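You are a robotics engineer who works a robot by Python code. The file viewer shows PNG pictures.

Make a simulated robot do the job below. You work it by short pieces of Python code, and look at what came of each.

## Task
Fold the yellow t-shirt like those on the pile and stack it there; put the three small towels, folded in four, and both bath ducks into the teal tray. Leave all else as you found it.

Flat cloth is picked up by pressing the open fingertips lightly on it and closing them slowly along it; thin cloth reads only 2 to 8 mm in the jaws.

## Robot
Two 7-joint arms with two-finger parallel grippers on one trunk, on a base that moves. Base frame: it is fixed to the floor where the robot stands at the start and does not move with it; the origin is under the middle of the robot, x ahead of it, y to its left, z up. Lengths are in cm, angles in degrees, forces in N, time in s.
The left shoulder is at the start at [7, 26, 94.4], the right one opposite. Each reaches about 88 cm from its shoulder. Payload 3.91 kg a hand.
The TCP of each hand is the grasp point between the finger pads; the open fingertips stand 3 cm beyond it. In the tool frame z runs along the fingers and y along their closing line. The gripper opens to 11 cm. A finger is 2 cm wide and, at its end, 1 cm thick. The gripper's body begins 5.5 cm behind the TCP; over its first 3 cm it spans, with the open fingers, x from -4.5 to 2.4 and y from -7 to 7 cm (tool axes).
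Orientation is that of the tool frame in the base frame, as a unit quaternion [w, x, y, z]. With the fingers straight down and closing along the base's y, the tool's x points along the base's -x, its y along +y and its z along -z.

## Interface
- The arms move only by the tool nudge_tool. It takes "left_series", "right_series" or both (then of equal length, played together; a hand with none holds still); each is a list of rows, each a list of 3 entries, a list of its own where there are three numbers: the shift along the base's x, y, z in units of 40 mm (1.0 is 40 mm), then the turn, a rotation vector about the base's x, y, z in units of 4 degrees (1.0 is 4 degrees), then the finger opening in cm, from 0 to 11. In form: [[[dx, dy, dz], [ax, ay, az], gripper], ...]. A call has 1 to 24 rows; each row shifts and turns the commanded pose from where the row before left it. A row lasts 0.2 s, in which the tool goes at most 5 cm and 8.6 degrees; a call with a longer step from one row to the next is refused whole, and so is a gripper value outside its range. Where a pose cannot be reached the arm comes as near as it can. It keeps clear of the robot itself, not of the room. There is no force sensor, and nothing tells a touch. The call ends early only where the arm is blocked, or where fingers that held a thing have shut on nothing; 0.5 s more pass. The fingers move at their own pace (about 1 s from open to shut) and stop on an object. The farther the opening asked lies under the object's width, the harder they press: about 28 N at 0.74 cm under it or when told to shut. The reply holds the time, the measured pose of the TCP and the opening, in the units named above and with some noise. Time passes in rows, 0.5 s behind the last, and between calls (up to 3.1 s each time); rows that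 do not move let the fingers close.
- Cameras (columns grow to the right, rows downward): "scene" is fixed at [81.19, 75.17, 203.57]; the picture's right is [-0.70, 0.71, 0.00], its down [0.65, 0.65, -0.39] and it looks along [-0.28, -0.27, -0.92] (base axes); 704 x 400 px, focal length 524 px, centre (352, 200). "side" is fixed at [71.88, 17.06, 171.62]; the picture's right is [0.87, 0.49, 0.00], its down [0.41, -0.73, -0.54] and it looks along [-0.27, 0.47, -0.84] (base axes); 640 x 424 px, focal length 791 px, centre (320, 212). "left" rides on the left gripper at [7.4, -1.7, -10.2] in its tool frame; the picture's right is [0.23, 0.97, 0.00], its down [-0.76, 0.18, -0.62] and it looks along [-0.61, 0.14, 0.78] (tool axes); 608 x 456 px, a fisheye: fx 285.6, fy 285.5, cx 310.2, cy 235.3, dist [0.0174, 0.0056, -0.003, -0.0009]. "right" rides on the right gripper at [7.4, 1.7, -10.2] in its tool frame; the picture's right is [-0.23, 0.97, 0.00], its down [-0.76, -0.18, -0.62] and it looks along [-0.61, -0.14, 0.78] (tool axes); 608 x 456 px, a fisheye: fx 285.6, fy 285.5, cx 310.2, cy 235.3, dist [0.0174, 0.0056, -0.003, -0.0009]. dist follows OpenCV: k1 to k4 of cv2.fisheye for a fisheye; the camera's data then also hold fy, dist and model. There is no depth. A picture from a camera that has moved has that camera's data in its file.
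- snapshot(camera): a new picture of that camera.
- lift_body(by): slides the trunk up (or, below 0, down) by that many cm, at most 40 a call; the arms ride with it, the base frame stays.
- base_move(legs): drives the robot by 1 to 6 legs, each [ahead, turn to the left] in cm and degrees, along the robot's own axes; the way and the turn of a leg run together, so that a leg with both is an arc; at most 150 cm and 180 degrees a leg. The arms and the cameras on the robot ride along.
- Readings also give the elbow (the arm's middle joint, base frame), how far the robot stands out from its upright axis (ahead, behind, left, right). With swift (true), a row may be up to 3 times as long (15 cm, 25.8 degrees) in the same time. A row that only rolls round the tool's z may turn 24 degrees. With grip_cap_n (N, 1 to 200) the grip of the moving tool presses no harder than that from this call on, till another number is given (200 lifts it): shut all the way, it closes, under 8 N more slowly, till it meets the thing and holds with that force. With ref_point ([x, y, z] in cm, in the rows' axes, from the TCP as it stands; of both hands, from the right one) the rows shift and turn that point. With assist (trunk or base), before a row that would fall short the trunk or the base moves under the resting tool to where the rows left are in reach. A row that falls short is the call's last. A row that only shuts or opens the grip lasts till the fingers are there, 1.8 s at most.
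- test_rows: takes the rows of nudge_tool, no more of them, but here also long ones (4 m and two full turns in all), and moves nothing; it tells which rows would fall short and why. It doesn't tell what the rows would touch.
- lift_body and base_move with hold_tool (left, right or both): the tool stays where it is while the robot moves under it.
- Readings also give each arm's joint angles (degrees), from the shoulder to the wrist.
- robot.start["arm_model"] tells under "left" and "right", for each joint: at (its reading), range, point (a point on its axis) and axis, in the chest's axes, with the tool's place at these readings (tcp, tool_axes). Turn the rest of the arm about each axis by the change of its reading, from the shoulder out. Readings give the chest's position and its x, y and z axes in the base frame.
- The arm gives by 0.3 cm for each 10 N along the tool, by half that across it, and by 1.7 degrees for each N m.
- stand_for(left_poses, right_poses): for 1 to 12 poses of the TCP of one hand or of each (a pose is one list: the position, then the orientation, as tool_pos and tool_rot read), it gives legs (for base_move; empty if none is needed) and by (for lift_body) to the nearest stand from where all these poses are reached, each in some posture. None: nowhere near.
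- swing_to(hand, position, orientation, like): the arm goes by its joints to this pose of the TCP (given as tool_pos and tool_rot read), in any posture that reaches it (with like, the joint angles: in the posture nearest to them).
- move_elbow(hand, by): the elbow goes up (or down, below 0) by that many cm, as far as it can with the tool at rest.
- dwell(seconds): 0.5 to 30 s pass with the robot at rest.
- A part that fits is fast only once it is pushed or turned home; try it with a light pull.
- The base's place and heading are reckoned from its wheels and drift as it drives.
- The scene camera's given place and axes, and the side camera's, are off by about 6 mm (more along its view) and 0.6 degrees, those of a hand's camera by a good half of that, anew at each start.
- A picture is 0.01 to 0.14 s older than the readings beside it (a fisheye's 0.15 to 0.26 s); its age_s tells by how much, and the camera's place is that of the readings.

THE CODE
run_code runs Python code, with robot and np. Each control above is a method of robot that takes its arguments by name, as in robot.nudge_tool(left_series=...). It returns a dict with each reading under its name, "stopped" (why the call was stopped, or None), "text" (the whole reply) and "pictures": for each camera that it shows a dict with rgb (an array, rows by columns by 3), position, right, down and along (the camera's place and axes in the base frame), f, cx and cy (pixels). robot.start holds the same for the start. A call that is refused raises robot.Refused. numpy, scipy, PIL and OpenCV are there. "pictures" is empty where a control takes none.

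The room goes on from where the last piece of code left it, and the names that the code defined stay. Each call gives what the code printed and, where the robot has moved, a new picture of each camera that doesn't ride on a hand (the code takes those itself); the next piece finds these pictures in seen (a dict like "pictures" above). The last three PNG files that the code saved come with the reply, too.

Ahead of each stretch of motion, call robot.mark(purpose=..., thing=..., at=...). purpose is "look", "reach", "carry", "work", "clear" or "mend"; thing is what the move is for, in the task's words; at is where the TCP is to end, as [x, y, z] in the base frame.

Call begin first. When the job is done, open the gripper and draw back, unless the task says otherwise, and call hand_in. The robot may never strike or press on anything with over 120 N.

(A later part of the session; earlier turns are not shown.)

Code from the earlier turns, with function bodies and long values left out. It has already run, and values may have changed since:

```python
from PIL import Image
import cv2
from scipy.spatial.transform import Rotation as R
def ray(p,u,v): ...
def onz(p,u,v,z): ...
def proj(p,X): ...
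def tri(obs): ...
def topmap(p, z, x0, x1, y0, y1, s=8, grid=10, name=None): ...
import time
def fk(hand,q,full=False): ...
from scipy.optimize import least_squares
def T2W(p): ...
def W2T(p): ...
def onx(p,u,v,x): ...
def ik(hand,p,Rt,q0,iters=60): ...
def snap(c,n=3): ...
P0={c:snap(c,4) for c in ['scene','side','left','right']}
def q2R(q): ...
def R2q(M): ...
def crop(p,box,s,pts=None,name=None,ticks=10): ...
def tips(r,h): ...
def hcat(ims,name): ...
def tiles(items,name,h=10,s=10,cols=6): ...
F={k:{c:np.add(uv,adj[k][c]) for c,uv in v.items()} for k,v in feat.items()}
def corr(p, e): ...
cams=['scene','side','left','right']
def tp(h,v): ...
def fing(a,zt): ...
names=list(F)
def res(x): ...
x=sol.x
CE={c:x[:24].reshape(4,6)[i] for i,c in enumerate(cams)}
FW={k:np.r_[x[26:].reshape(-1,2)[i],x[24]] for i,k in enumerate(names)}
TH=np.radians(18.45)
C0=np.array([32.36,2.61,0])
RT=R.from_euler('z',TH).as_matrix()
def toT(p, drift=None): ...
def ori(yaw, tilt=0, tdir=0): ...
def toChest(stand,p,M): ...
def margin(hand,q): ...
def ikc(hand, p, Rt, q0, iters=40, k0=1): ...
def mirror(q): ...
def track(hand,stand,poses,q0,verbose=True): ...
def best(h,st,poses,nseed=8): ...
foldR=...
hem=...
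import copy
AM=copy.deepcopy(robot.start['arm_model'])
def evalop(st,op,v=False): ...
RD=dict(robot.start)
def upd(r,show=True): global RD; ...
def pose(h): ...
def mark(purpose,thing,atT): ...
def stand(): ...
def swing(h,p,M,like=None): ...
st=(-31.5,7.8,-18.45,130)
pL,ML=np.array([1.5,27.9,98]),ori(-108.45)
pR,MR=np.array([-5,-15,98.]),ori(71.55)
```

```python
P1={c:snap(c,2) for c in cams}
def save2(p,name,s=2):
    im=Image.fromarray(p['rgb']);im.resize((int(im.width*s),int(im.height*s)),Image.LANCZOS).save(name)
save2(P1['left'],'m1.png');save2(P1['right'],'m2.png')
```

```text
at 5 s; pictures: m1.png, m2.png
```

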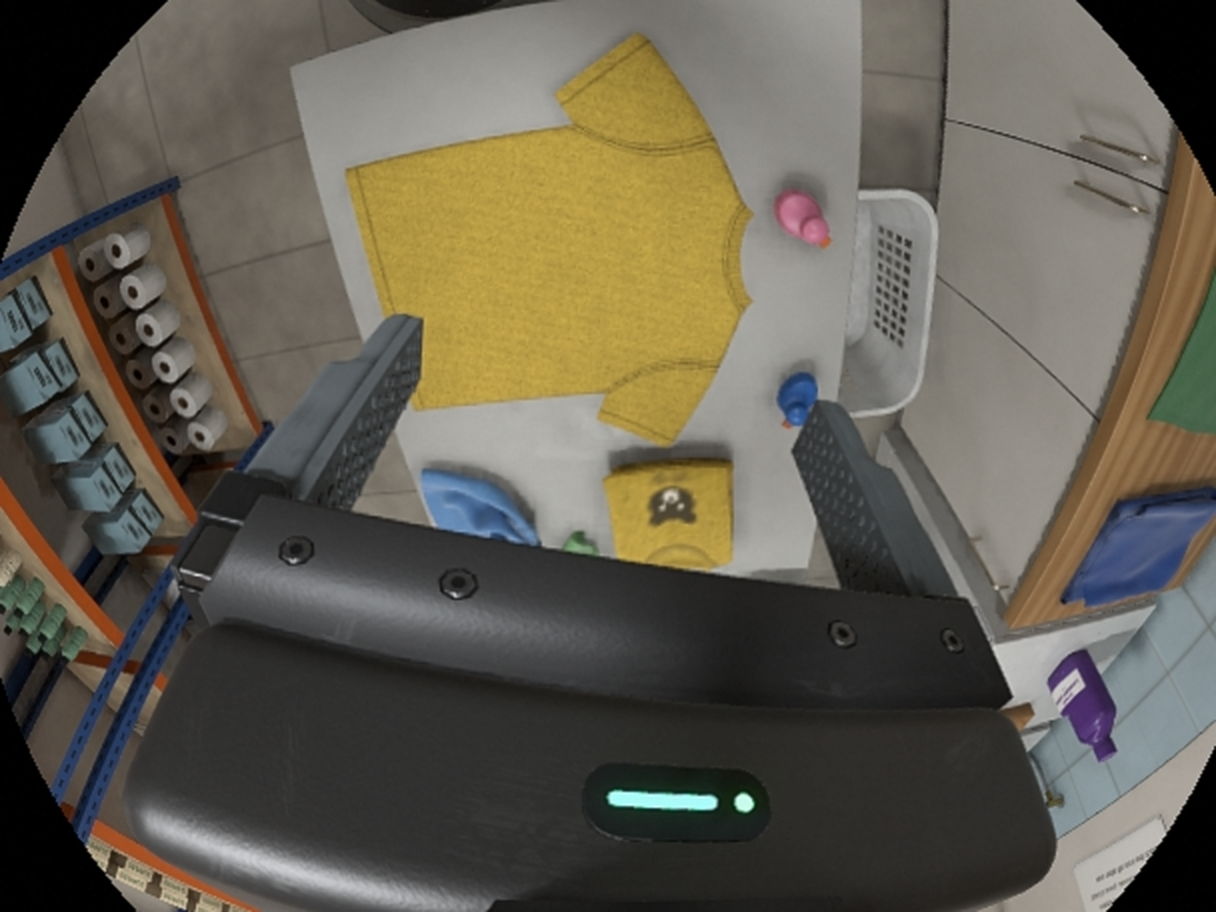

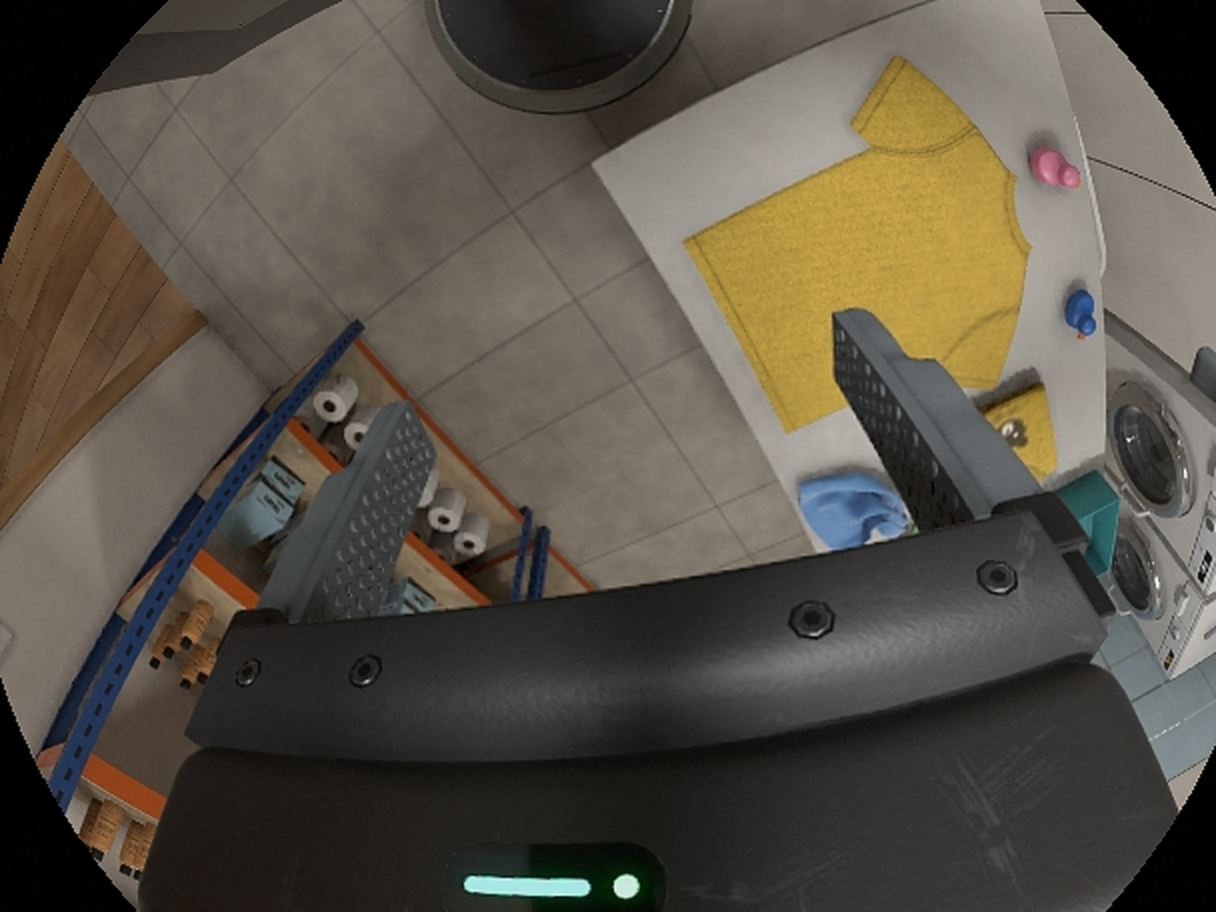

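```python
def camT(p,c): return toT(corr(p,CE[c]))
L1=camT(P1['left'],'left');R1=camT(P1['right'],'right')
topmap(L1,80.2,-10,130,-20,80,s=8,name='m1.png');topmap(R1,80.2,-10,130,-20,80,s=8,name='m2.png')
crop(P1['right'],(480,170,608,340),7,name='m3.png')
```

```text
at 5 s; pictures: m1.png, m2.png, m3.png
```

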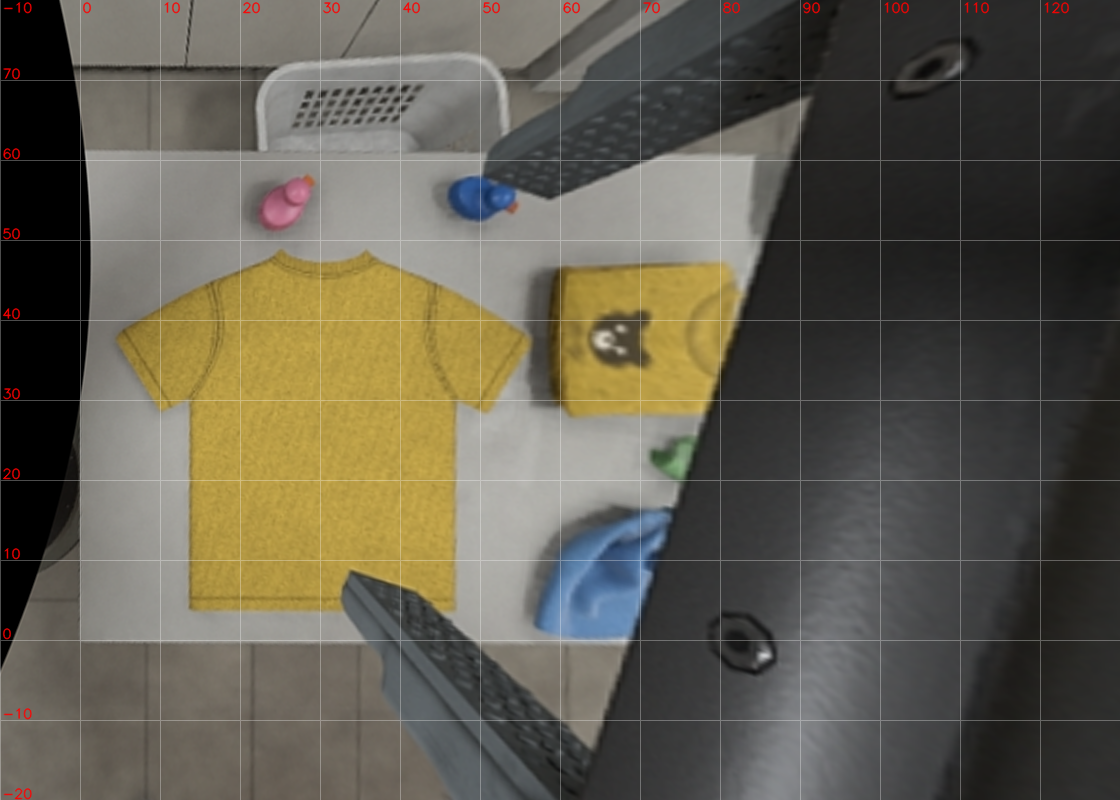

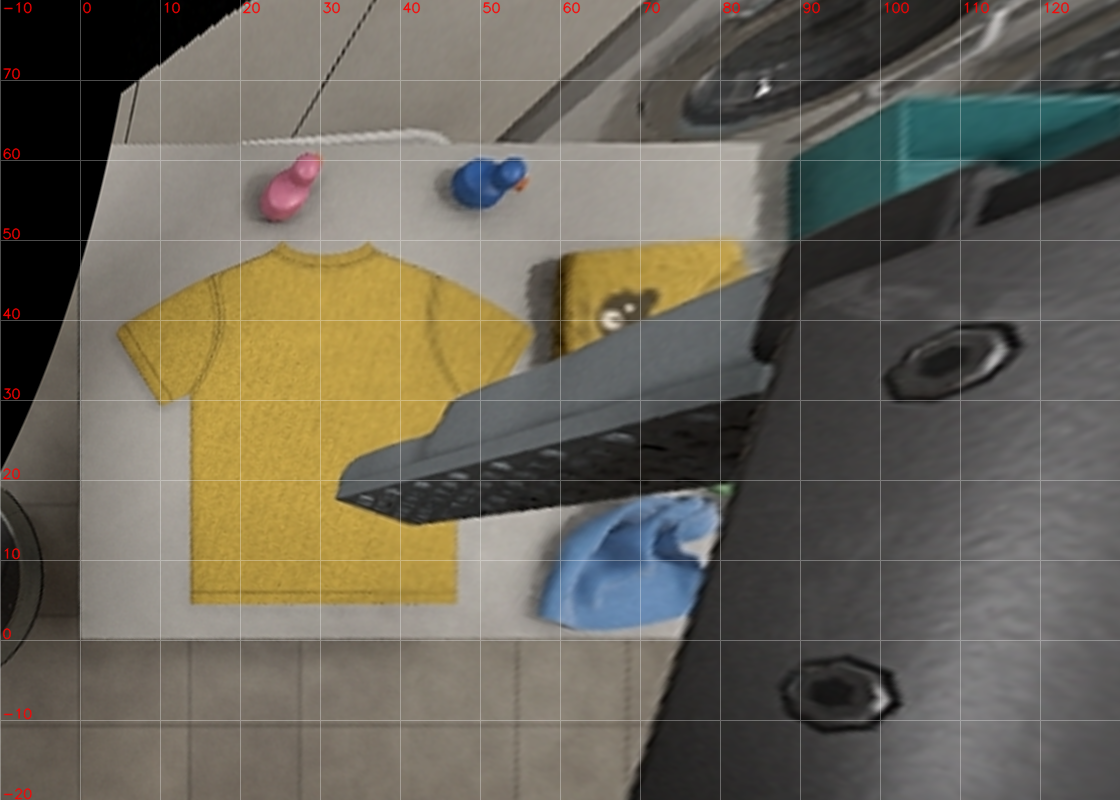

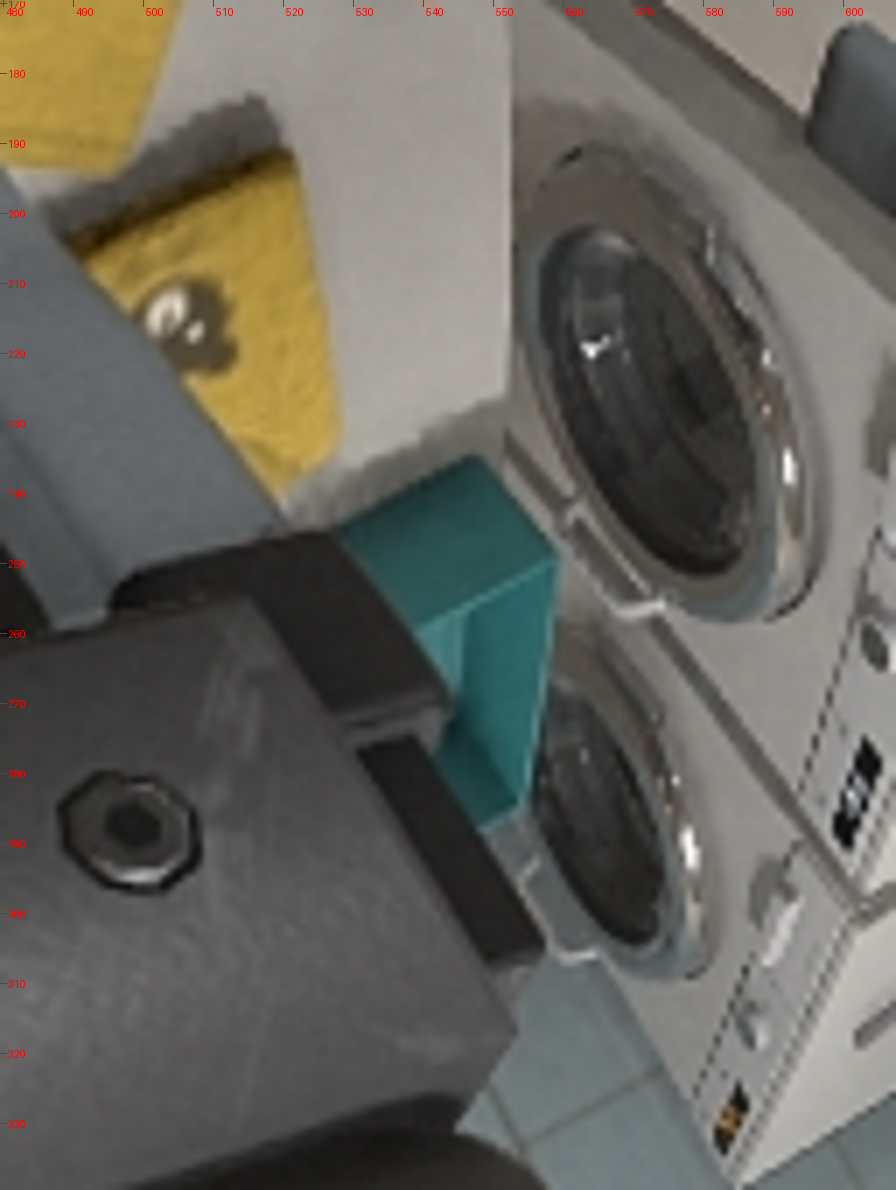

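```python
st=stand()
def fromChest(st,p):
    u,v,h,z=st;return R.from_euler('z',h,degrees=True).as_matrix()@np.array(p,float)+[u,v,z]
pL,ML=fromChest(st,[33,31,-36]),ori(st[2]-90);pR,MR=fromChest(st,[34,-13,-35]),ori(st[2]+90)
qL=track('left',st,[(pL,ML)],[84,27,-129,130,-64,-35,102])[0][0];qR=track('right',st,[(pR,MR)],[88,7,-124,121,-61,-18,114])[0][0]
print(pL,pR)
mark('reach','yellow t-shirt',pR)
try: swing('right',pR,MR,qR)
except robot.Refused as e: print('refused',e)
```

```text
[ 33.  31. -36.] e 0.0 m 6 [95, 48, -126, 138, -65, -21, 85] elbow [ 34.  52. 131.]
     [ 34. -13. -35.] e 0.0 m 12 [98, 10, -123, 132, -61, -15, 116] elbow [ 45. -30. 133.]
[ 9.62830126 26.81889924 94.05      ] [ -3.27466575 -15.25857029  95.05      ]
left [ 17.47  34.79 133.13] yaw -18.3 z [ 0.  0. -1.] w 10.99 [-8, 139, 27, 116, -75, 49, 138]
right [ -3.29 -15.23  95.06] yaw 71.6 z [ 0. -0. -1.] w 10.99 [97, 11, -122, 132, -62, -15, 116]
t 10.2 base [-31.5   7.8] -18.3 chest z 129.99 out [51.0, 28.0, 58.0, 39.0] stopped None
at 10 s; pictures: scene, side
```

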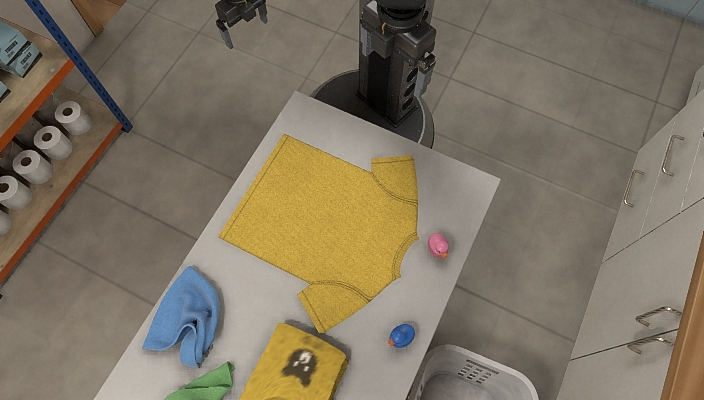

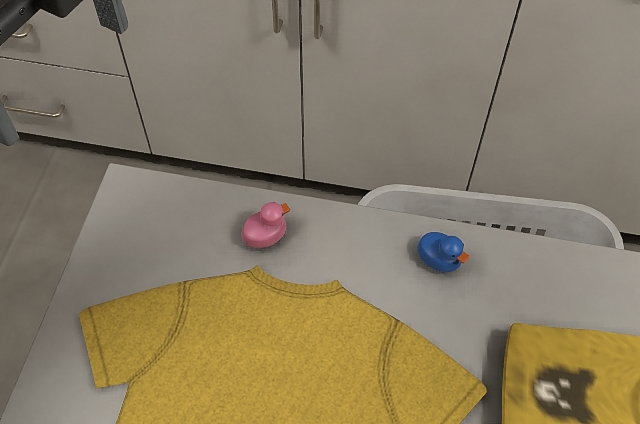

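```python
mark('reach','yellow t-shirt',pL)
try: swing('left',pL,ML,qL)
except robot.Refused as e: print('refused',e)
P2={c:snap(c,2) for c in cams}
save2(P2['left'],'m1.png');save2(P2['right'],'m2.png')
```

```text
left [ 9.66 26.85 93.99] yaw -108.5 z [-0. -0. -1.] w 10.99 [93, 49, -122, 138, -67, -21, 84]
right [ -3.25 -15.24  95.05] yaw 71.7 z [ 0. -0. -1.] w 10.99 [97, 11, -122, 132, -62, -15, 116]
t 14.8 base [-31.5   7.8] -18.3 chest z 130.04 out [51.0, 28.0, 61.0, 39.0] stopped None
at 15 s; pictures: scene, side, m1.png, m2.png
```

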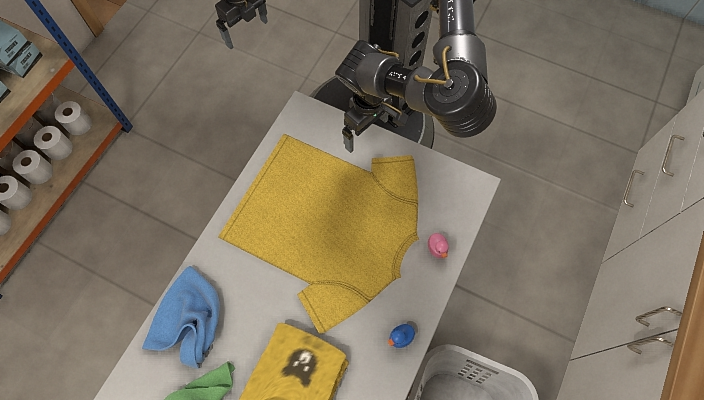

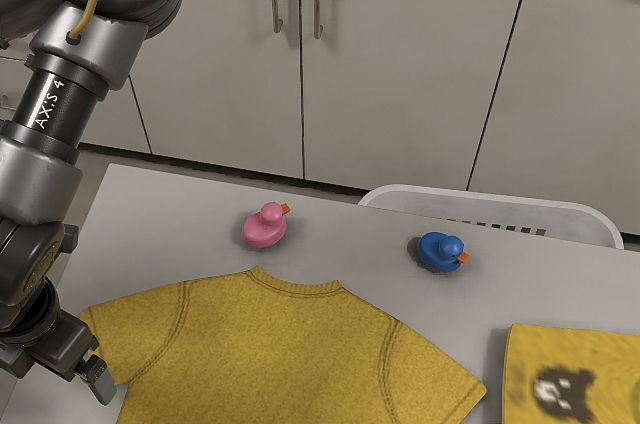

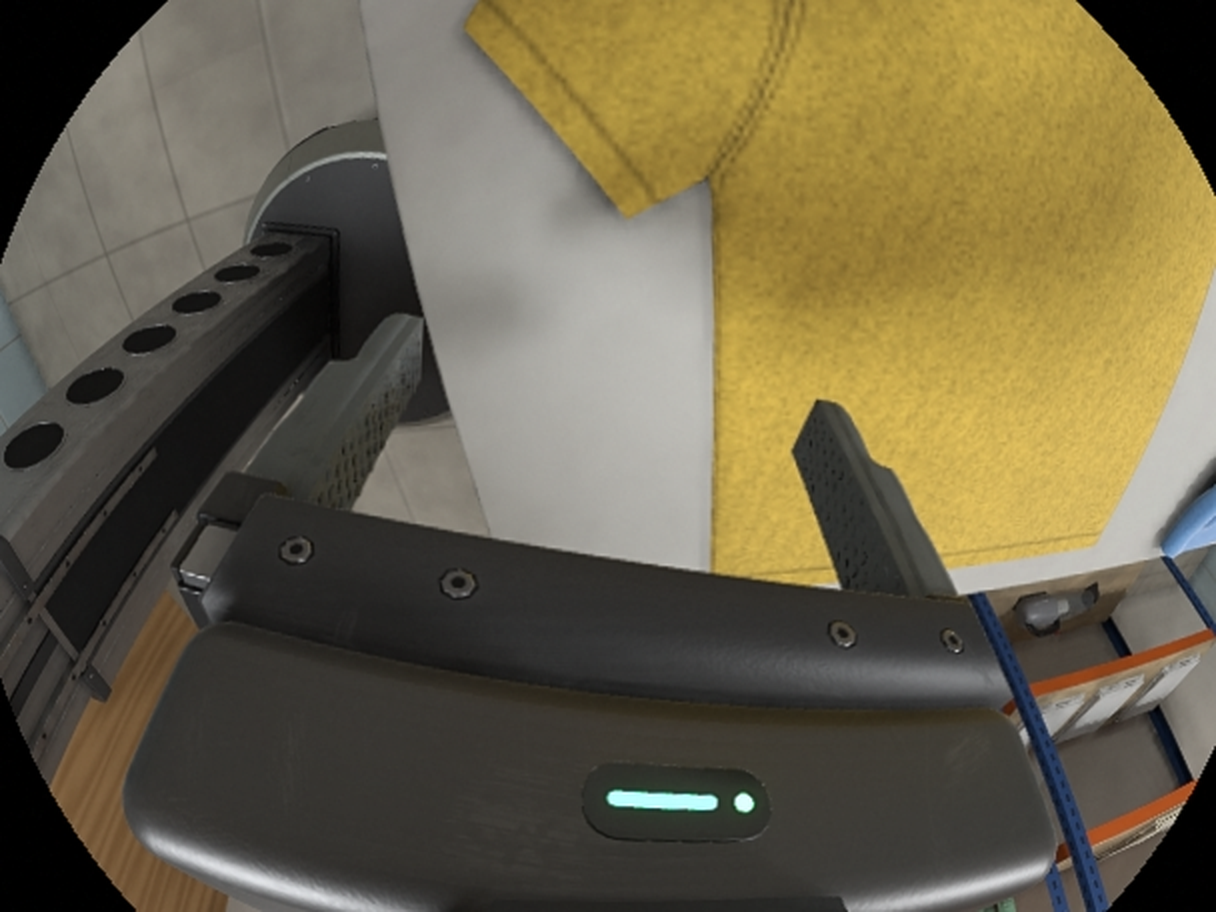

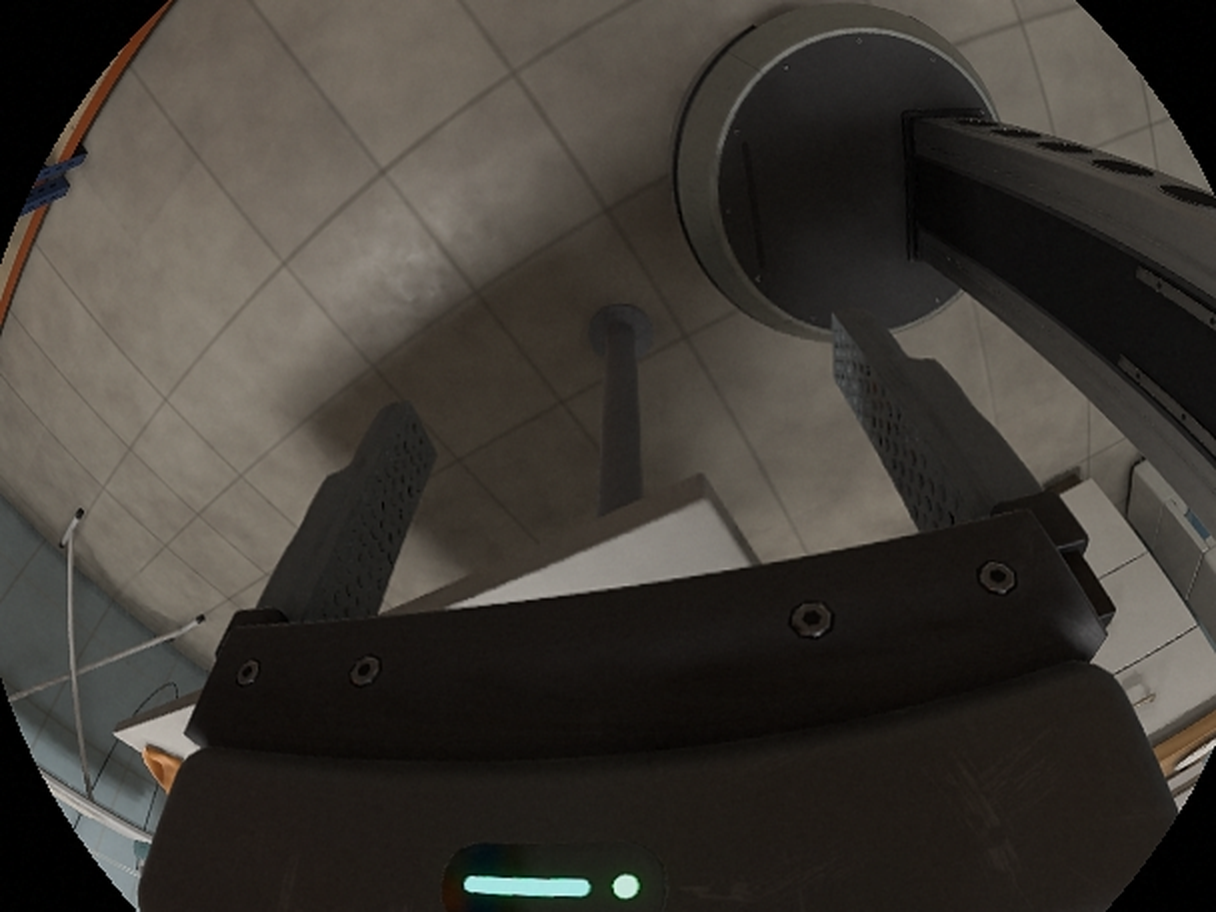

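```python
R2=camT(P2['right'],'right');L2=camT(P2['left'],'left')
print([onz(R2,*uv,1).round(1) for uv in[(294,165),(327,165),(310,152)]], onz(R2,57,367,80).round(1),onz(R2,352,248,80).round(1))
topmap(R2,0.5,-50,130,-60,70,s=6,name='m1.png')
FT={k:W2T(v) for k,v in FW.items()}
views={'L0':(P0['left'],'left'),'R0':(P0['right'],'right'),'L1':(P1['left'],'left'),'R1':(P1['right'],'right'),'L2':(P2['left'],'left'),'S1':(P1['scene'],'scene'),'D1':(P1['side'],'side')}
cand={'L1':['hemL','pitL','cuffL','tipL','colL','colR','tipR','cuffR','pitR','hemR','C0'],'R1':['hemL','pitL','cuffL','tipL','colL','colR','hemR','C0'],'L2':['pitL','cuffL','tipL','hemR'],'S1':['tipL','cuffL'],'D1':['tipL','C1']}
items=[]
for vn,ks in cand.items():
    p,c=views[vn];q=camT(p,c)
    for k in ks: items.append((vn+' '+k,p,proj(q,FT[k]-[0,0,.35*(k[0]=='C')])))
tiles(items,'m2.png')
```

```text
[array([22.3, 15.5,  1. ]), array([11.2, 22.2,  1. ]), array([14.1, 14. ,  1. ])] [111.   -0.2  80. ] [-0.  -0.4 80. ]
at 15 s; pictures: m1.png, m2.png
```

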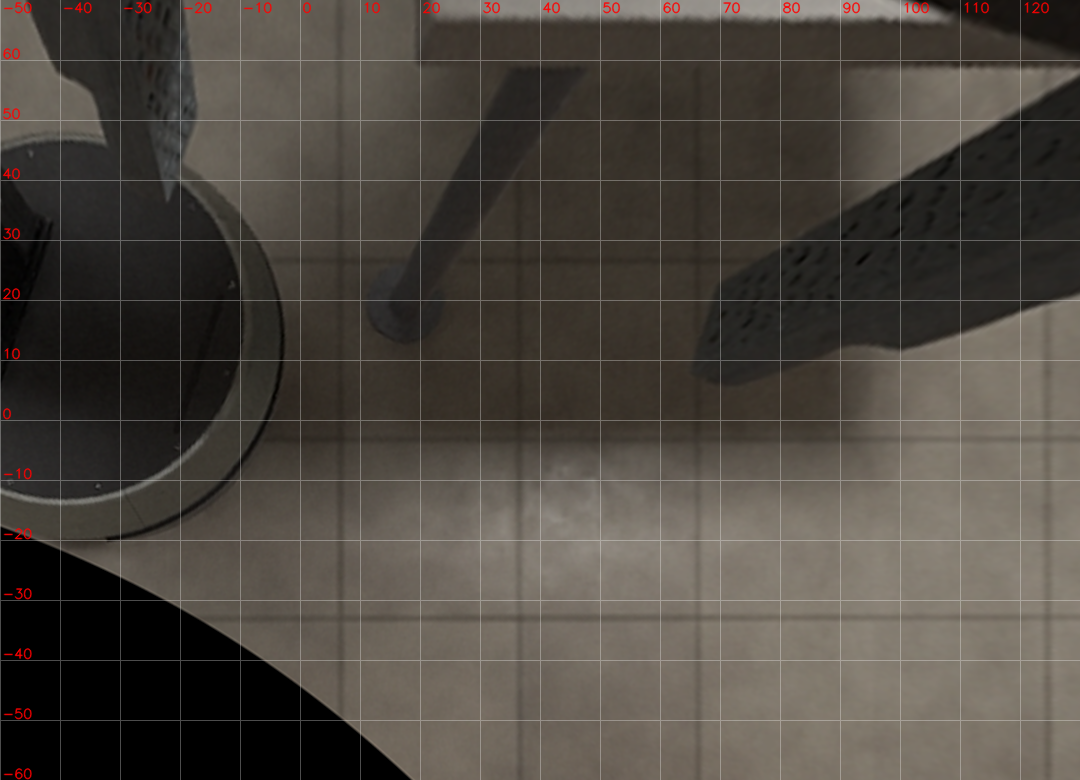

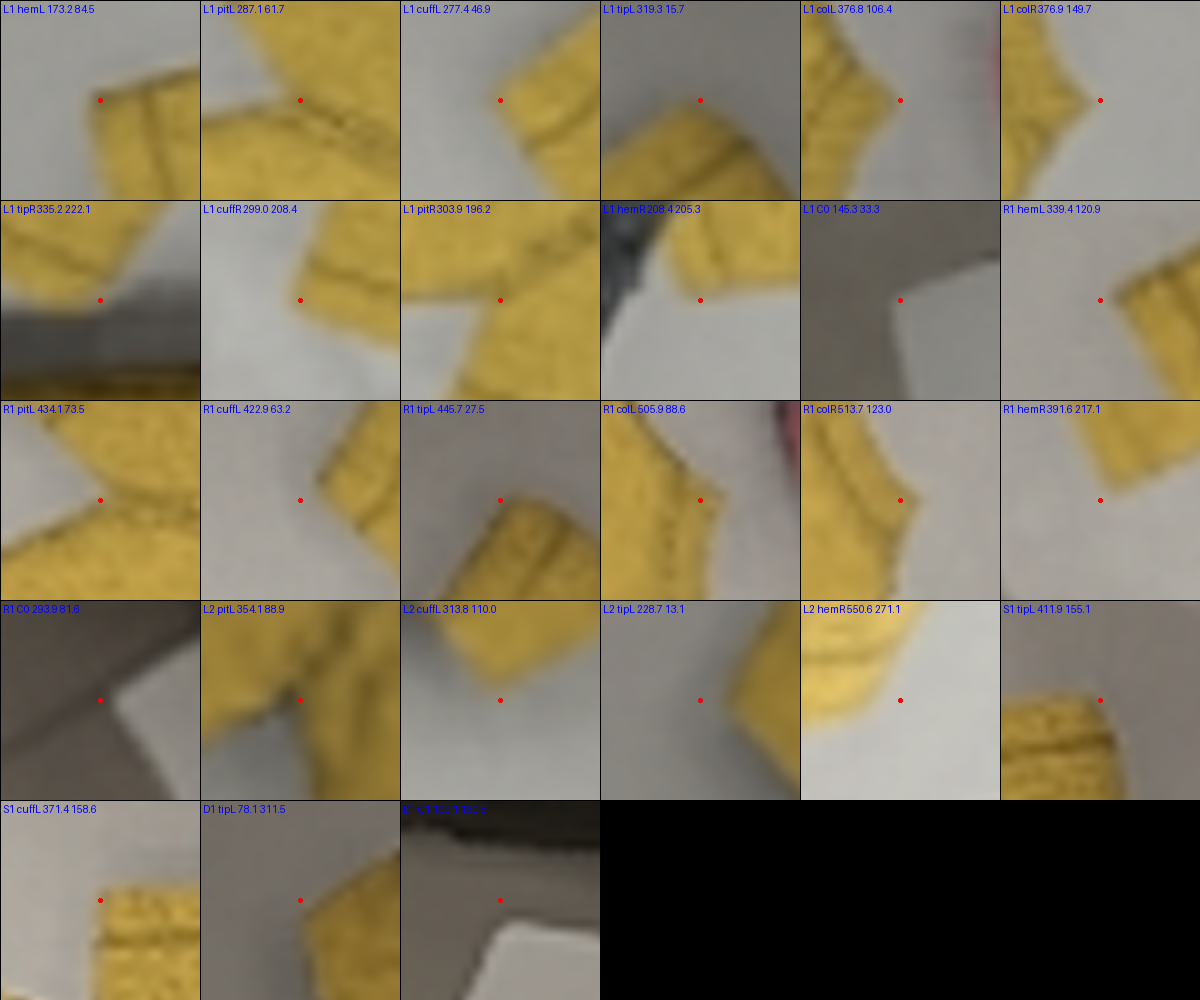

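```python
offs=[(-1.1,-.3),(-.8,-.3),(-1.3,-.2),(-.3,-.2),(0,0),(-.6,.2),(-1,1.3),(-1.2,.7),(-.8,0),(-1.5,.2),(-1.1,0),(1.3,-.2),
(1,-.7),(1.5,-1.5),(1.5,-1),(2.5,-.7),(2,-.3),(1.3,-.5),(1.2,.3),(-.5,-1),(-.4,-.3),(2.5,0),(-3.2,1.2),(-.3,-.6),(0,-1.3),(0,1.3),(.5,1.9)]
OBS=[(P0[c],c,k,uv) for k in names for c,uv in F[k].items()]
for (lab,p,uv),o in zip(items,offs):
    vn,k=lab.split();OBS.append((p,views[vn][1],k,uv+np.array(o)))
OBS.append((P2['right'],'right','C0',np.array([352.3,248.3])))
def res(x):
    E=dict(zip(cams,x[:24].reshape(4,6)));zs=x[24];a=x[25];XY=dict(zip(names,x[26:].reshape(-1,2)));o=[]
    for p,c,k,uv in OBS:
        o+=list((proj(corr(p,E[c]),np.r_[XY[k],zs-(0.35 if k in('C0','C1') else 0)])-uv)/0.7)
    for c,X,uv in fing(a,3): o+=list((proj(corr(P0[c],E[c]),X)-uv)/(0.8 if c in('left','right') else 1.5))
    for i,c in enumerate(cams):
        s=1 if i<2 else .6;o+=list(E[c][:3]/(np.array([.5,.5,1.0])*s))+list(E[c][3:]/(.5*s))
    return np.array(o)
sol=least_squares(res,x,loss='soft_l1');x=sol.x
cov=np.linalg.inv(sol.jac.T@sol.jac)
print(x[:24].reshape(4,6).round(2),x[24:26],np.sqrt(np.diag(cov))[24:28],np.sqrt(np.mean(sol.fun**2)))
CE={c:x[:24].reshape(4,6)[i] for i,c in enumerate(cams)}
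FW={k:np.r_[x[26:].reshape(-1,2)[i],x[24]] for i,k in enumerate(names)}
for k in names: print(k,W2T(FW[k]).round(2))
```

```text
[[ 0.01 -0.04 -0.64 -0.17 -0.42 -0.27]
 [ 0.29 -0.1  -0.58 -0.13  0.28 -0.43]
 [-0.08 -0.   -0.33 -0.11  0.2   0.12]
 [-0.01 -0.07  0.91 -0.06 -0.02 -0.17]] [80.10881509  0.94955668] [0.08132095 0.01878128 0.08317755 0.08895388] 0.7340610735105932
hemL [13.89  4.04 80.11]
pitL [13.65 30.37 80.11]
cuffL [10.14 28.73 80.11]
colL [25.11 49.15 80.11]
colR [35.81 49.14 80.11]
tipR [56.39 38.03 80.11]
C0 [ 0.1  -0.22 80.11]
shL [16.53 44.99 80.11]
shR [44.56 44.91 80.11]
hemR [47.03  3.87 80.11]
C1 [ 0.26 61.43 80.11]
cuffR [50.97 28.62 80.11]
pitR [47.27 30.37 80.11]
tipL [ 4.48 37.85 80.11]
at 15 s; pictures: none, as the robot has not moved
```

```python
def rotb(a,th):
    K=np.zeros(a.shape[:-1]+(3,3));K[...,0,1]=-a[...,2];K[...,0,2]=a[...,1];K[...,1,0]=a[...,2];K[...,1,2]=-a[...,0];K[...,2,0]=-a[...,1];K[...,2,1]=a[...,0]
    return np.eye(3)+np.sin(th)[...,None,None]*K+(1-np.cos(th))[...,None,None]*K@K
def fkb(hand,Q):
    m=AM[hand];n=len(Q);Rm=np.tile(np.eye(3),(n,1,1));t=np.zeros((n,3));pts=[];axs=[]
    for i in range(7):
        a0=np.array(m['axis'][i]);a0=a0/np.linalg.norm(a0)
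        p=Rm@np.array(m['point'][i])+t;a=Rm@a0;pts.append(p);axs.append(a)
        Ri=rotb(a,np.radians(Q[:,i]-m['at'][i]));Rm=Ri@Rm;t=np.einsum('nij,nj->ni',Ri,t-p)+p
    return Rm@np.array(m['tcp'])+t,Rm@np.array(m['tool_axes']).T,np.stack(pts,1),np.stack(axs,1)
def ikb(hand,Pp,Z,q0=(85,20,-125,100,-62,-10,0),iters=45):
    # position + finger direction only (roll free)
    rng=np.array(AM[hand]['range'])[:6];Q=np.tile(np.array(q0,float),(len(Pp),1))
    for it in range(iters):
        t,Rc,pts,axs=fkb(hand,Q);z=Rc[:,:,2]
        e=np.concatenate([Pp-t,20*(Z-z)],1)
        J=np.concatenate([np.cross(axs[:,:6],t[:,None]-pts[:,:6]),20*np.cross(axs[:,:6],z[:,None])],2).transpose(0,2,1)
        Jt=J.transpose(0,2,1);Ji=Jt@np.linalg.inv(J@Jt+1.0*np.eye(6))
        q=Q[:,:6];g=np.exp(-(q-rng[:,0])/12)-np.exp(-(rng[:,1]-q)/12)
        Ji2=Jt@np.linalg.inv(J@Jt+.01*np.eye(6))
        dq=np.degrees(np.einsum('nij,nj->ni',Ji,e))+(10*(g-np.einsum('nij,nj->ni',Ji2@J,g)) if it<iters-5 else 0)
        dq*=np.minimum(1,12/np.maximum(np.abs(dq).max(1),1e-6))[:,None]
        Q[:,:6]=np.clip(q+dq,rng[:,0],rng[:,1])
    t,Rc,pts,axs=fkb(hand,Q);e=np.linalg.norm(np.concatenate([Pp-t,20*(Z-Rc[:,:,2])],1),axis=1)
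    q=Q[:,:6];m=np.minimum(q-rng[:,0],rng[:,1]-q).min(1)
    return Q,e,np.where(e<.3,m,-e)
from scipy.interpolate import RegularGridInterpolator as RGI
gx=np.arange(5,82,2.5);gy=np.arange(-35,96,2.5);gz=np.arange(-62,0,5.)
G=np.stack(np.meshgrid(gx,gy,gz,indexing='ij'),-1);t0=time.time()
Q_,e_,m_=ikb('left',G.reshape(-1,3),np.tile([0,0,-1.],(G.size//3,1)));print(time.time()-t0)
MM=m_.reshape(G.shape[:3]);MI=RGI((gx,gy,gz),np.maximum(MM,-10),bounds_error=False,fill_value=-10)
ims=[]
for k in (1,3,4,5,7,9):
    a=np.clip(MM[::-1,::-1,k],0,25)*10;im=cv2.applyColorMap(cv2.resize(a.astype(np.uint8),None,fx=7,fy=7,interpolation=cv2.INTER_NEAREST),cv2.COLORMAP_VIRIDIS)[...,::-1].copy()
    for xx in range(20,81,20): v=int((gx[-1]-xx)/2.5*7+3);cv2.line(im,(0,v),(999,v),(255,255,255));cv2.putText(im,str(xx),(0,v+12),0,.4,(255,255,255))
    for yy in range(-20,81,20): u=int((gy[-1]-yy)/2.5*7+3);cv2.line(im,(u,0),(u,999),(255,255,255));cv2.putText(im,str(yy),(u,im.shape[0]-3),0,.4,(255,255,255))
    cv2.putText(im,'dz %g'%gz[k],(30,20),0,.6,(255,0,0));ims.append(im)
Image.fromarray(np.vstack([np.hstack(ims[:3]),np.hstack(ims[3:])])).save('m1.png')
```

```text
4.729702711105347
at 15 s; pictures: m1.png
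```

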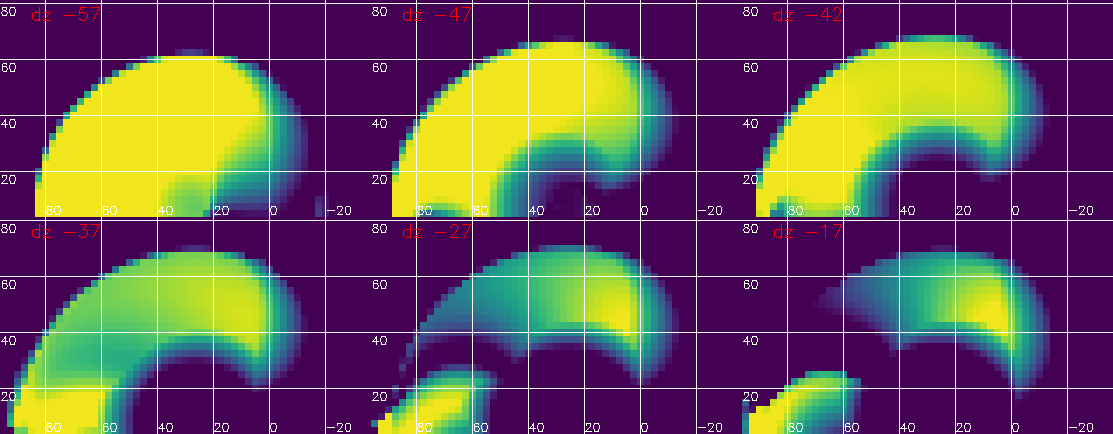

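```python
LEGS=[(17.3,19)]
def scan(op,us,vs,hs,zs,top=8,extra=None):
    Sg=np.stack(np.meshgrid(us,vs,hs,zs,indexing='ij'),-1).reshape(-1,4).astype(float)
    ok=np.ones(len(Sg),bool)
    for l in LEGS: ok&=np.hypot(Sg[:,0]-l[0],Sg[:,1]-l[1])>=36.5
    du=np.maximum(np.maximum(-Sg[:,0],Sg[:,0]-111),0);dv=np.maximum(-Sg[:,1],0);ok&=np.hypot(du,dv)>=9
    Sg=Sg[ok];c=np.cos(np.radians(Sg[:,2]));s=np.sin(np.radians(Sg[:,2]));m=np.full(len(Sg),99.)
    for h,poses in op:
        for p,y,t,td in poses:
            z=ori(0,t,td)[:,2];w=np.array(p)-19*z+[0,0,-19]
            dx=w[0]-Sg[:,0];dy=w[1]-Sg[:,1];X=c*dx+s*dy;Y=(-s*dx+c*dy)*(1 if h=='left' else -1)
            m=np.minimum(m,MI(np.stack([X,Y,w[2]-Sg[:,3]],1)))
    o=np.argsort(-m)[:top]
    for i in o: print('  ',Sg[i],round(m[i],1))
    return Sg,m
foldL=[('left',[((5,37.5,83),90,0,0),((21,37.5,97),90,5,180),((37.5,37.5,84),90,15,180)]),('right',[((15,5,83),90,0,0),((29,5,84),90,15,180)])]
foldR=[('left',[((55,37.5,83),90,0,0),((38,37.5,97),90,5,0),((23,37.5,84),90,15,0)]),('right',[((46,5,83),90,0,0),((32,5,84),90,15,0)])]
foldR2=[('right',foldR[0][1]),('left',foldR[1][1])]
us=np.arange(-30,90,2);vs=np.arange(-30,50,2);hs=np.arange(-30,181,5);zs=np.arange(118,141,3)
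for n,op in(('L',foldL),('R',foldR),('R2',foldR2),('LR',foldL+foldR),('hem',hem)):
    print(n);scan(op,us,vs,hs,zs,6)
```

```text
L
   [-20.  20.  -5. 139.] 23.1
   [-22.  20.  -5. 136.] 22.0
   [-20.  16.   0. 136.] 21.8
   [-20.  14.   0. 136.] 21.7
   [-20.  18.   0. 136.] 21.6
   [-20.  12.   0. 136.] 21.6
R
   [-12.  42. -15. 121.] 15.6
   [-14.  40. -15. 121.] 15.4
   [-10.  44. -20. 127.] 15.1
   [-14.  38. -15. 124.] 15.1
   [-14.  40. -15. 118.] 15.0
   [-12.  42. -20. 121.] 14.9
R2
   [ 72. -10. 155. 118.] 8.6
   [ 62. -10. 150. 139.] 8.4
   [ 70. -10. 150. 118.] 8.3
   [ 72. -10. 155. 121.] 8.2
   [ 64. -10. 150. 136.] 8.1
   [ 68. -10. 155. 133.] 8.0
LR
   [-14.  38. -15. 127.] 4.3
   [-16.  38. -15. 121.] 3.7
   [-14.  40. -15. 127.] 3.6
   [-16.  36. -15. 124.] 3.5
   [-16.  38. -15. 124.] 3.4
   [-14.  38. -15. 130.] 3.2
hem
   [ 38. -12.  95. 133.] 4.9
   [ 36. -14.  95. 127.] 3.8
   [ 30. -16.  90. 124.] 3.4
   [ 44. -10. 100. 136.] 2.9
   [ 34. -14.  95. 127.] 2.8
   [ 34. -14.  95. 124.] 2.7
at 15 s; pictures: none, as the robot has not moved
```

```python
for v0,h in((38,-15),(40,-20),(38,-20),(36,-15),(36,-10),(42,-20)):
    u0=17.3-np.sqrt(36.6**2-(v0-19)**2)
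    print('R at',round(u0,1),v0,h);scan(foldR,[u0],[v0],[h],np.arange(118,141,3),1)
    for d in(0,4,8):
        scan(foldL,[u0-d*np.cos(np.radians(h))],[v0-d*np.sin(np.radians(h))],[h],np.arange(118,141,3),1)
for zc in (124,127,130):
    print(zc,evalop((-14,38,-16,zc),foldL),evalop((-14,38,-16,zc),foldR))
```

```text
R at -14.0 38 -15
   [-13.98194367  38.         -15.         124.        ] 15.1
   [-13.98194367  38.         -15.         139.        ] 13.6
   [-17.84564698  39.03527618 -15.         139.        ] 16.6
   [-21.70935028  40.07055236 -15.         133.        ] 17.2
R at -12.7 40 -20
   [-12.67599039  40.         -20.         121.        ] 12.1
   [-12.67599039  40.         -20.         139.        ] 12.5
   [-16.43476088  41.36808057 -20.         139.        ] 15.6
   [-20.19353136  42.73616115 -20.         133.        ] 15.3
R at -14.0 38 -20
   [-13.98194367  38.         -20.         118.        ] 7.5
   [-13.98194367  38.         -20.         139.        ] 13.7
   [-17.74071416  39.36808057 -20.         139.        ] 16.8
   [-21.49948464  40.73616115 -20.         130.        ] 17.1
R at -15.1 36 -15
   [-15.11234333  36.         -15.         121.        ] 13.4
   [-15.11234333  36.         -15.         139.        ] 14.8
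   [-18.97604663  37.03527618 -15.         139.        ] 17.7
   [-22.83974994  38.07055236 -15.         130.        ] 18.0
R at -15.1 36 -10
   [-15.11234333  36.         -10.         118.        ] 5.8
   [-15.11234333  36.         -10.         139.        ] 14.7
   [-19.05157434  36.69459271 -10.         136.        ] 16.3
   [-22.99080535  37.38918542 -10.         127.        ] 15.6
R at -11.2 42 -20
   [-11.17033544  42.         -20.         124.        ] 14.6
   [-11.17033544  42.         -20.         139.        ] 10.9
   [-14.92910592  43.36808057 -20.         139.        ] 14.0
   [-18.68787641  44.73616115 -20.         136.        ] 15.1
124  | l e0.0 [2, 11, 25] | r e0.0 [19, 20]  | l e0.0 [20, 23, 15] | r e0.0 [16, 28]
127  | l e0.0 [4, 13, 25] | r e0.0 [23, 20]  | l e0.0 [17, 22, 15] | r e0.0 [8, 30]
130  | l e0.0 [7, 15, 25] | r e0.0 [24, 20]  | l e0.0 [6, 22, 14] | r e2.0 [0, 32]
at 15 s; pictures: none, as the robot has not moved
```

```python
def simlegs(st,legs):
    u,v,h=st[:3];out=[]
    for d,a in legs:
        h0=np.radians(h);a_=np.radians(a)
        if abs(a)<1e-6: u+=d*np.cos(h0);v+=d*np.sin(h0)
        else: r=d/a_;u+=r*(np.sin(h0+a_)-np.sin(h0));v+=r*(np.cos(h0)-np.cos(h0+a_))
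        h+=a;out.append((round(u,2),round(v,2),round(h,2)))
    return out
st=stand()
f=lambda z:[[5,z[0]],[z[1],0],[12,-15-st[2]-z[0]]]
z=least_squares(lambda z:np.array(simlegs(st,f(z))[-1][:2])-[-20,38.6],[95,20],diff_step=1e-2).x
legs=np.round(f(z),1).tolist();print(legs,simlegs(st,legs))
end=(-20,38.6,-15,st[3]);mark('reach','yellow t-shirt',fromChest(end,[33,31,-36]))
upd(robot.base_move(legs=legs))
P3={c:snap(c,2) for c in cams}
a=topmap(camT(P3['left'],'left'),80.1,-5,60,-5,70,s=9,grid=5);b=topmap(camT(P3['right'],'right'),80.1,-5,60,-5,70,s=9,grid=5)
Image.fromarray(np.hstack([a,b])).save('m1.png')
```

```text
[[5.0, 108.9], [21.9, 0.0], [12.0, -105.5]] [(np.float64(-27.99), np.float64(10.31), np.float64(90.55)), (np.float64(-28.2), np.float64(32.21), np.float64(90.55)), (np.float64(-20.01), np.float64(38.56), np.float64(-14.95))]
left [19.1  61.6  94.02] yaw -103.5 z [-0. -0. -1.] w 10.99 [93, 49, -122, 138, -67, -21, 85]
right [ 9.78 18.61 95.05] yaw 76.5 z [-0. -0. -1.] w 10.99 [97, 11, -122, 132, -62, -15, 116]
t 25.5 base [-20.3  38.8] -13.6 chest z 130.05 out [51.0, 28.0, 61.0, 39.0] stopped None
at 25 s; pictures: scene, side, m1.png
```

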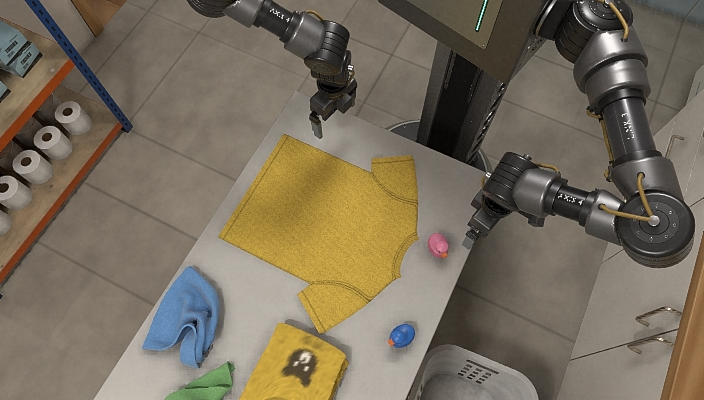

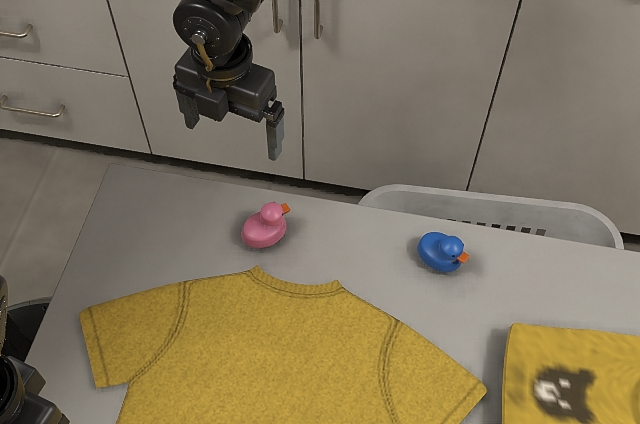

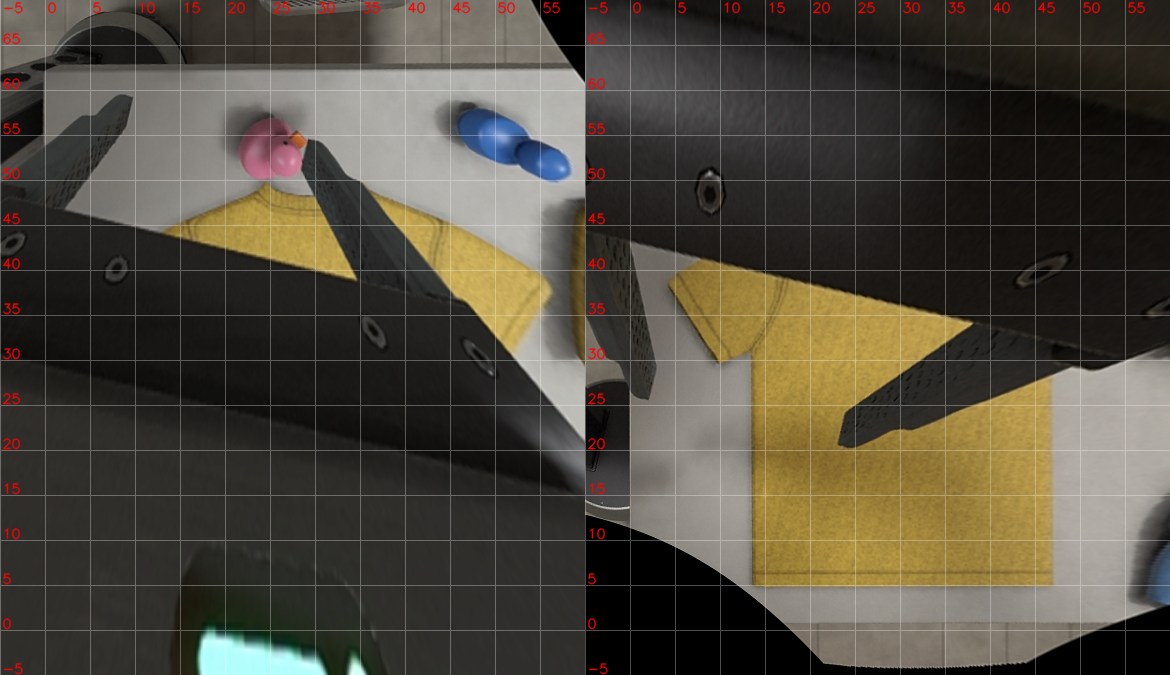

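```python
ST=toT(corr(P0['scene'],CE['scene']));DT=toT(corr(P0['side'],CE['side']));FT={k:W2T(v) for k,v in FW.items()}
def camT(p,c):
    if c=='scene': return dict(ST,rgb=p['rgb'])
    if c=='side': return dict(DT,rgb=p['rgb'])
    return toT(corr(p,CE[c]))
ZT=79.8
def gripmask(c):
    m=np.ones((456,608),np.uint8)
    poly=[(70,262),(115,232),(500,295),(520,350),(608,456),(0,456)] if c=='left' else [(538,262),(530,240),(110,303),(88,350),(0,456),(608,456)]
    cv2.fillPoly(m,[np.array(poly)],0)
    yy,xx=np.mgrid[:456,:608];m[np.hypot(xx-310,yy-235)>318]=0;return m
def edgepts(q,segs,c=None,rad=1.8,step=1.0,thr=14):
    out=[];img=cv2.GaussianBlur(q['rgb'].astype(np.float32),(0,0),0.7);m=gripmask(c) if c in('left','right') else np.ones(img.shape[:2],np.uint8)
    ss=np.arange(-rad,rad,.05)
    for a,b in segs:
        a=np.array(a,float);b=np.array(b,float);Ln=np.linalg.norm(b-a);d=(b-a)/Ln;n=np.array([-d[1],d[0],0])
        for t in np.arange(1,Ln-.9,step):
            X=a+d*t+ss[:,None]*n;uv=proj(q,X).astype(np.float32)
            if uv.min()<2 or uv[:,0].max()>img.shape[1]-3 or uv[:,1].max()>img.shape[0]-3: continue
            if not m[uv[:,1].astype(int),uv[:,0].astype(int)].all(): continue
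            pr=cv2.remap(img,uv[:,0][None],uv[:,1][None],cv2.INTER_LINEAR)[0]
            if pr.max(1).min()<25: continue
            g=np.linalg.norm(pr[6:]-pr[:-6],axis=1);i=g.argmax()
            if g[i]<thr or i in(0,len(g)-1): continue
            out.append((a+d*t,n,ss[i+3]))
    return out
def register(pics,segs,apply=True,rad=1.8):
    global TH,C0,RT
    E=[]
    for c,p in pics.items():
        e=edgepts(camT(p,c),segs,c,rad);E+=e;print(c,len(e),end='; ')
    X=np.array([e[0] for e in E]);N=np.array([e[1] for e in E]);s=np.array([e[2] for e in E]);c0=X.mean(0)
    A=np.c_[N[:,:2],(-(X[:,1]-c0[1])*N[:,0]+(X[:,0]-c0[0])*N[:,1])*np.pi/180]
    z=least_squares(lambda z:np.r_[A@z-s,z*.02],np.zeros(3),loss='cauchy',f_scale=.12).x
    r=A@z-s;inl=np.abs(r)<.3;print('shift',z.round(2),'inl',inl.sum(),len(r),'rms',r[inl].std().round(3),'nx',(np.abs(N[inl,0])>.5).sum(),'ny',(np.abs(N[inl,1])>.5).sum())
    if apply:
        # seen = Rz(th)(true-c0)+c0+d ; told = RT seen + C0
        Rz=R.from_euler('z',z[2],degrees=True).as_matrix();c0=c0*[1,1,0]
        C0=C0+RT@(c0+np.r_[z[:2],0]-Rz@c0);TH=TH+np.radians(z[2]);RT=R.from_euler('z',TH).as_matrix()
    return z
TAB=[((0.1,-.22,ZT),(111,-.22,ZT)),((0.26,61.43,ZT),(111,61.43,ZT)),((.1,-.22,ZT),(.26,61.43,ZT))]
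for nm,q in(('scene',camT(P1['scene'],'scene')),('side',camT(P1['side'],'side'))):
    for sg in TAB:
        e=edgepts(q,[sg],thr=8)
        if len(e)>5:
            t=np.array([np.linalg.norm(a[0]-sg[0]) for a in e]);s=np.array([a[2] for a in e]);z=least_squares(lambda z:z[0]+z[1]*t/100-s,[0,0],loss='cauchy',f_scale=.1).x;print(nm,sg[0],len(e),z.round(2),t.min(),t.max())
SH=[(FT[a],FT[b]) for a,b in[('hemL','hemR'),('hemL','pitL'),('hemR','pitR'),('cuffL','tipL'),('cuffR','tipR')]]
register({c:P3[c] for c in('left','right')},TAB+SH)
register({c:P3[c] for c in('left','right')},TAB+SH,rad=.8)
print(stand())
```

```text
scene (0.1, -0.22, 79.8) 90 [ 0.01 -0.31] 1.0 90.0
scene (0.26, 61.43, 79.8) 59 [0.   0.06] 1.0 59.0
scene (0.1, -0.22, 79.8) 50 [-0.05  0.05] 1.0 59.99999999999999
side (0.26, 61.43, 79.8) 73 [-0.09  0.08] 1.0 74.0
side (0.1, -0.22, 79.8) 33 [-0.32  0.55] 28.0 59.99999999999999
left 76; right 130; shift [-0.32  0.89 -0.14] inl 175 206 rms 0.119 nx 68 ny 116
left 77; right 139; shift [0.01 0.02 0.05] inl 189 216 rms 0.114 nx 71 ny 127
(np.float64(-20.017757501042375), np.float64(37.820137540770546), np.float64(-13.459133240557852), 130.05)
at 25 s; pictures: none, as the robot has not moved
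```

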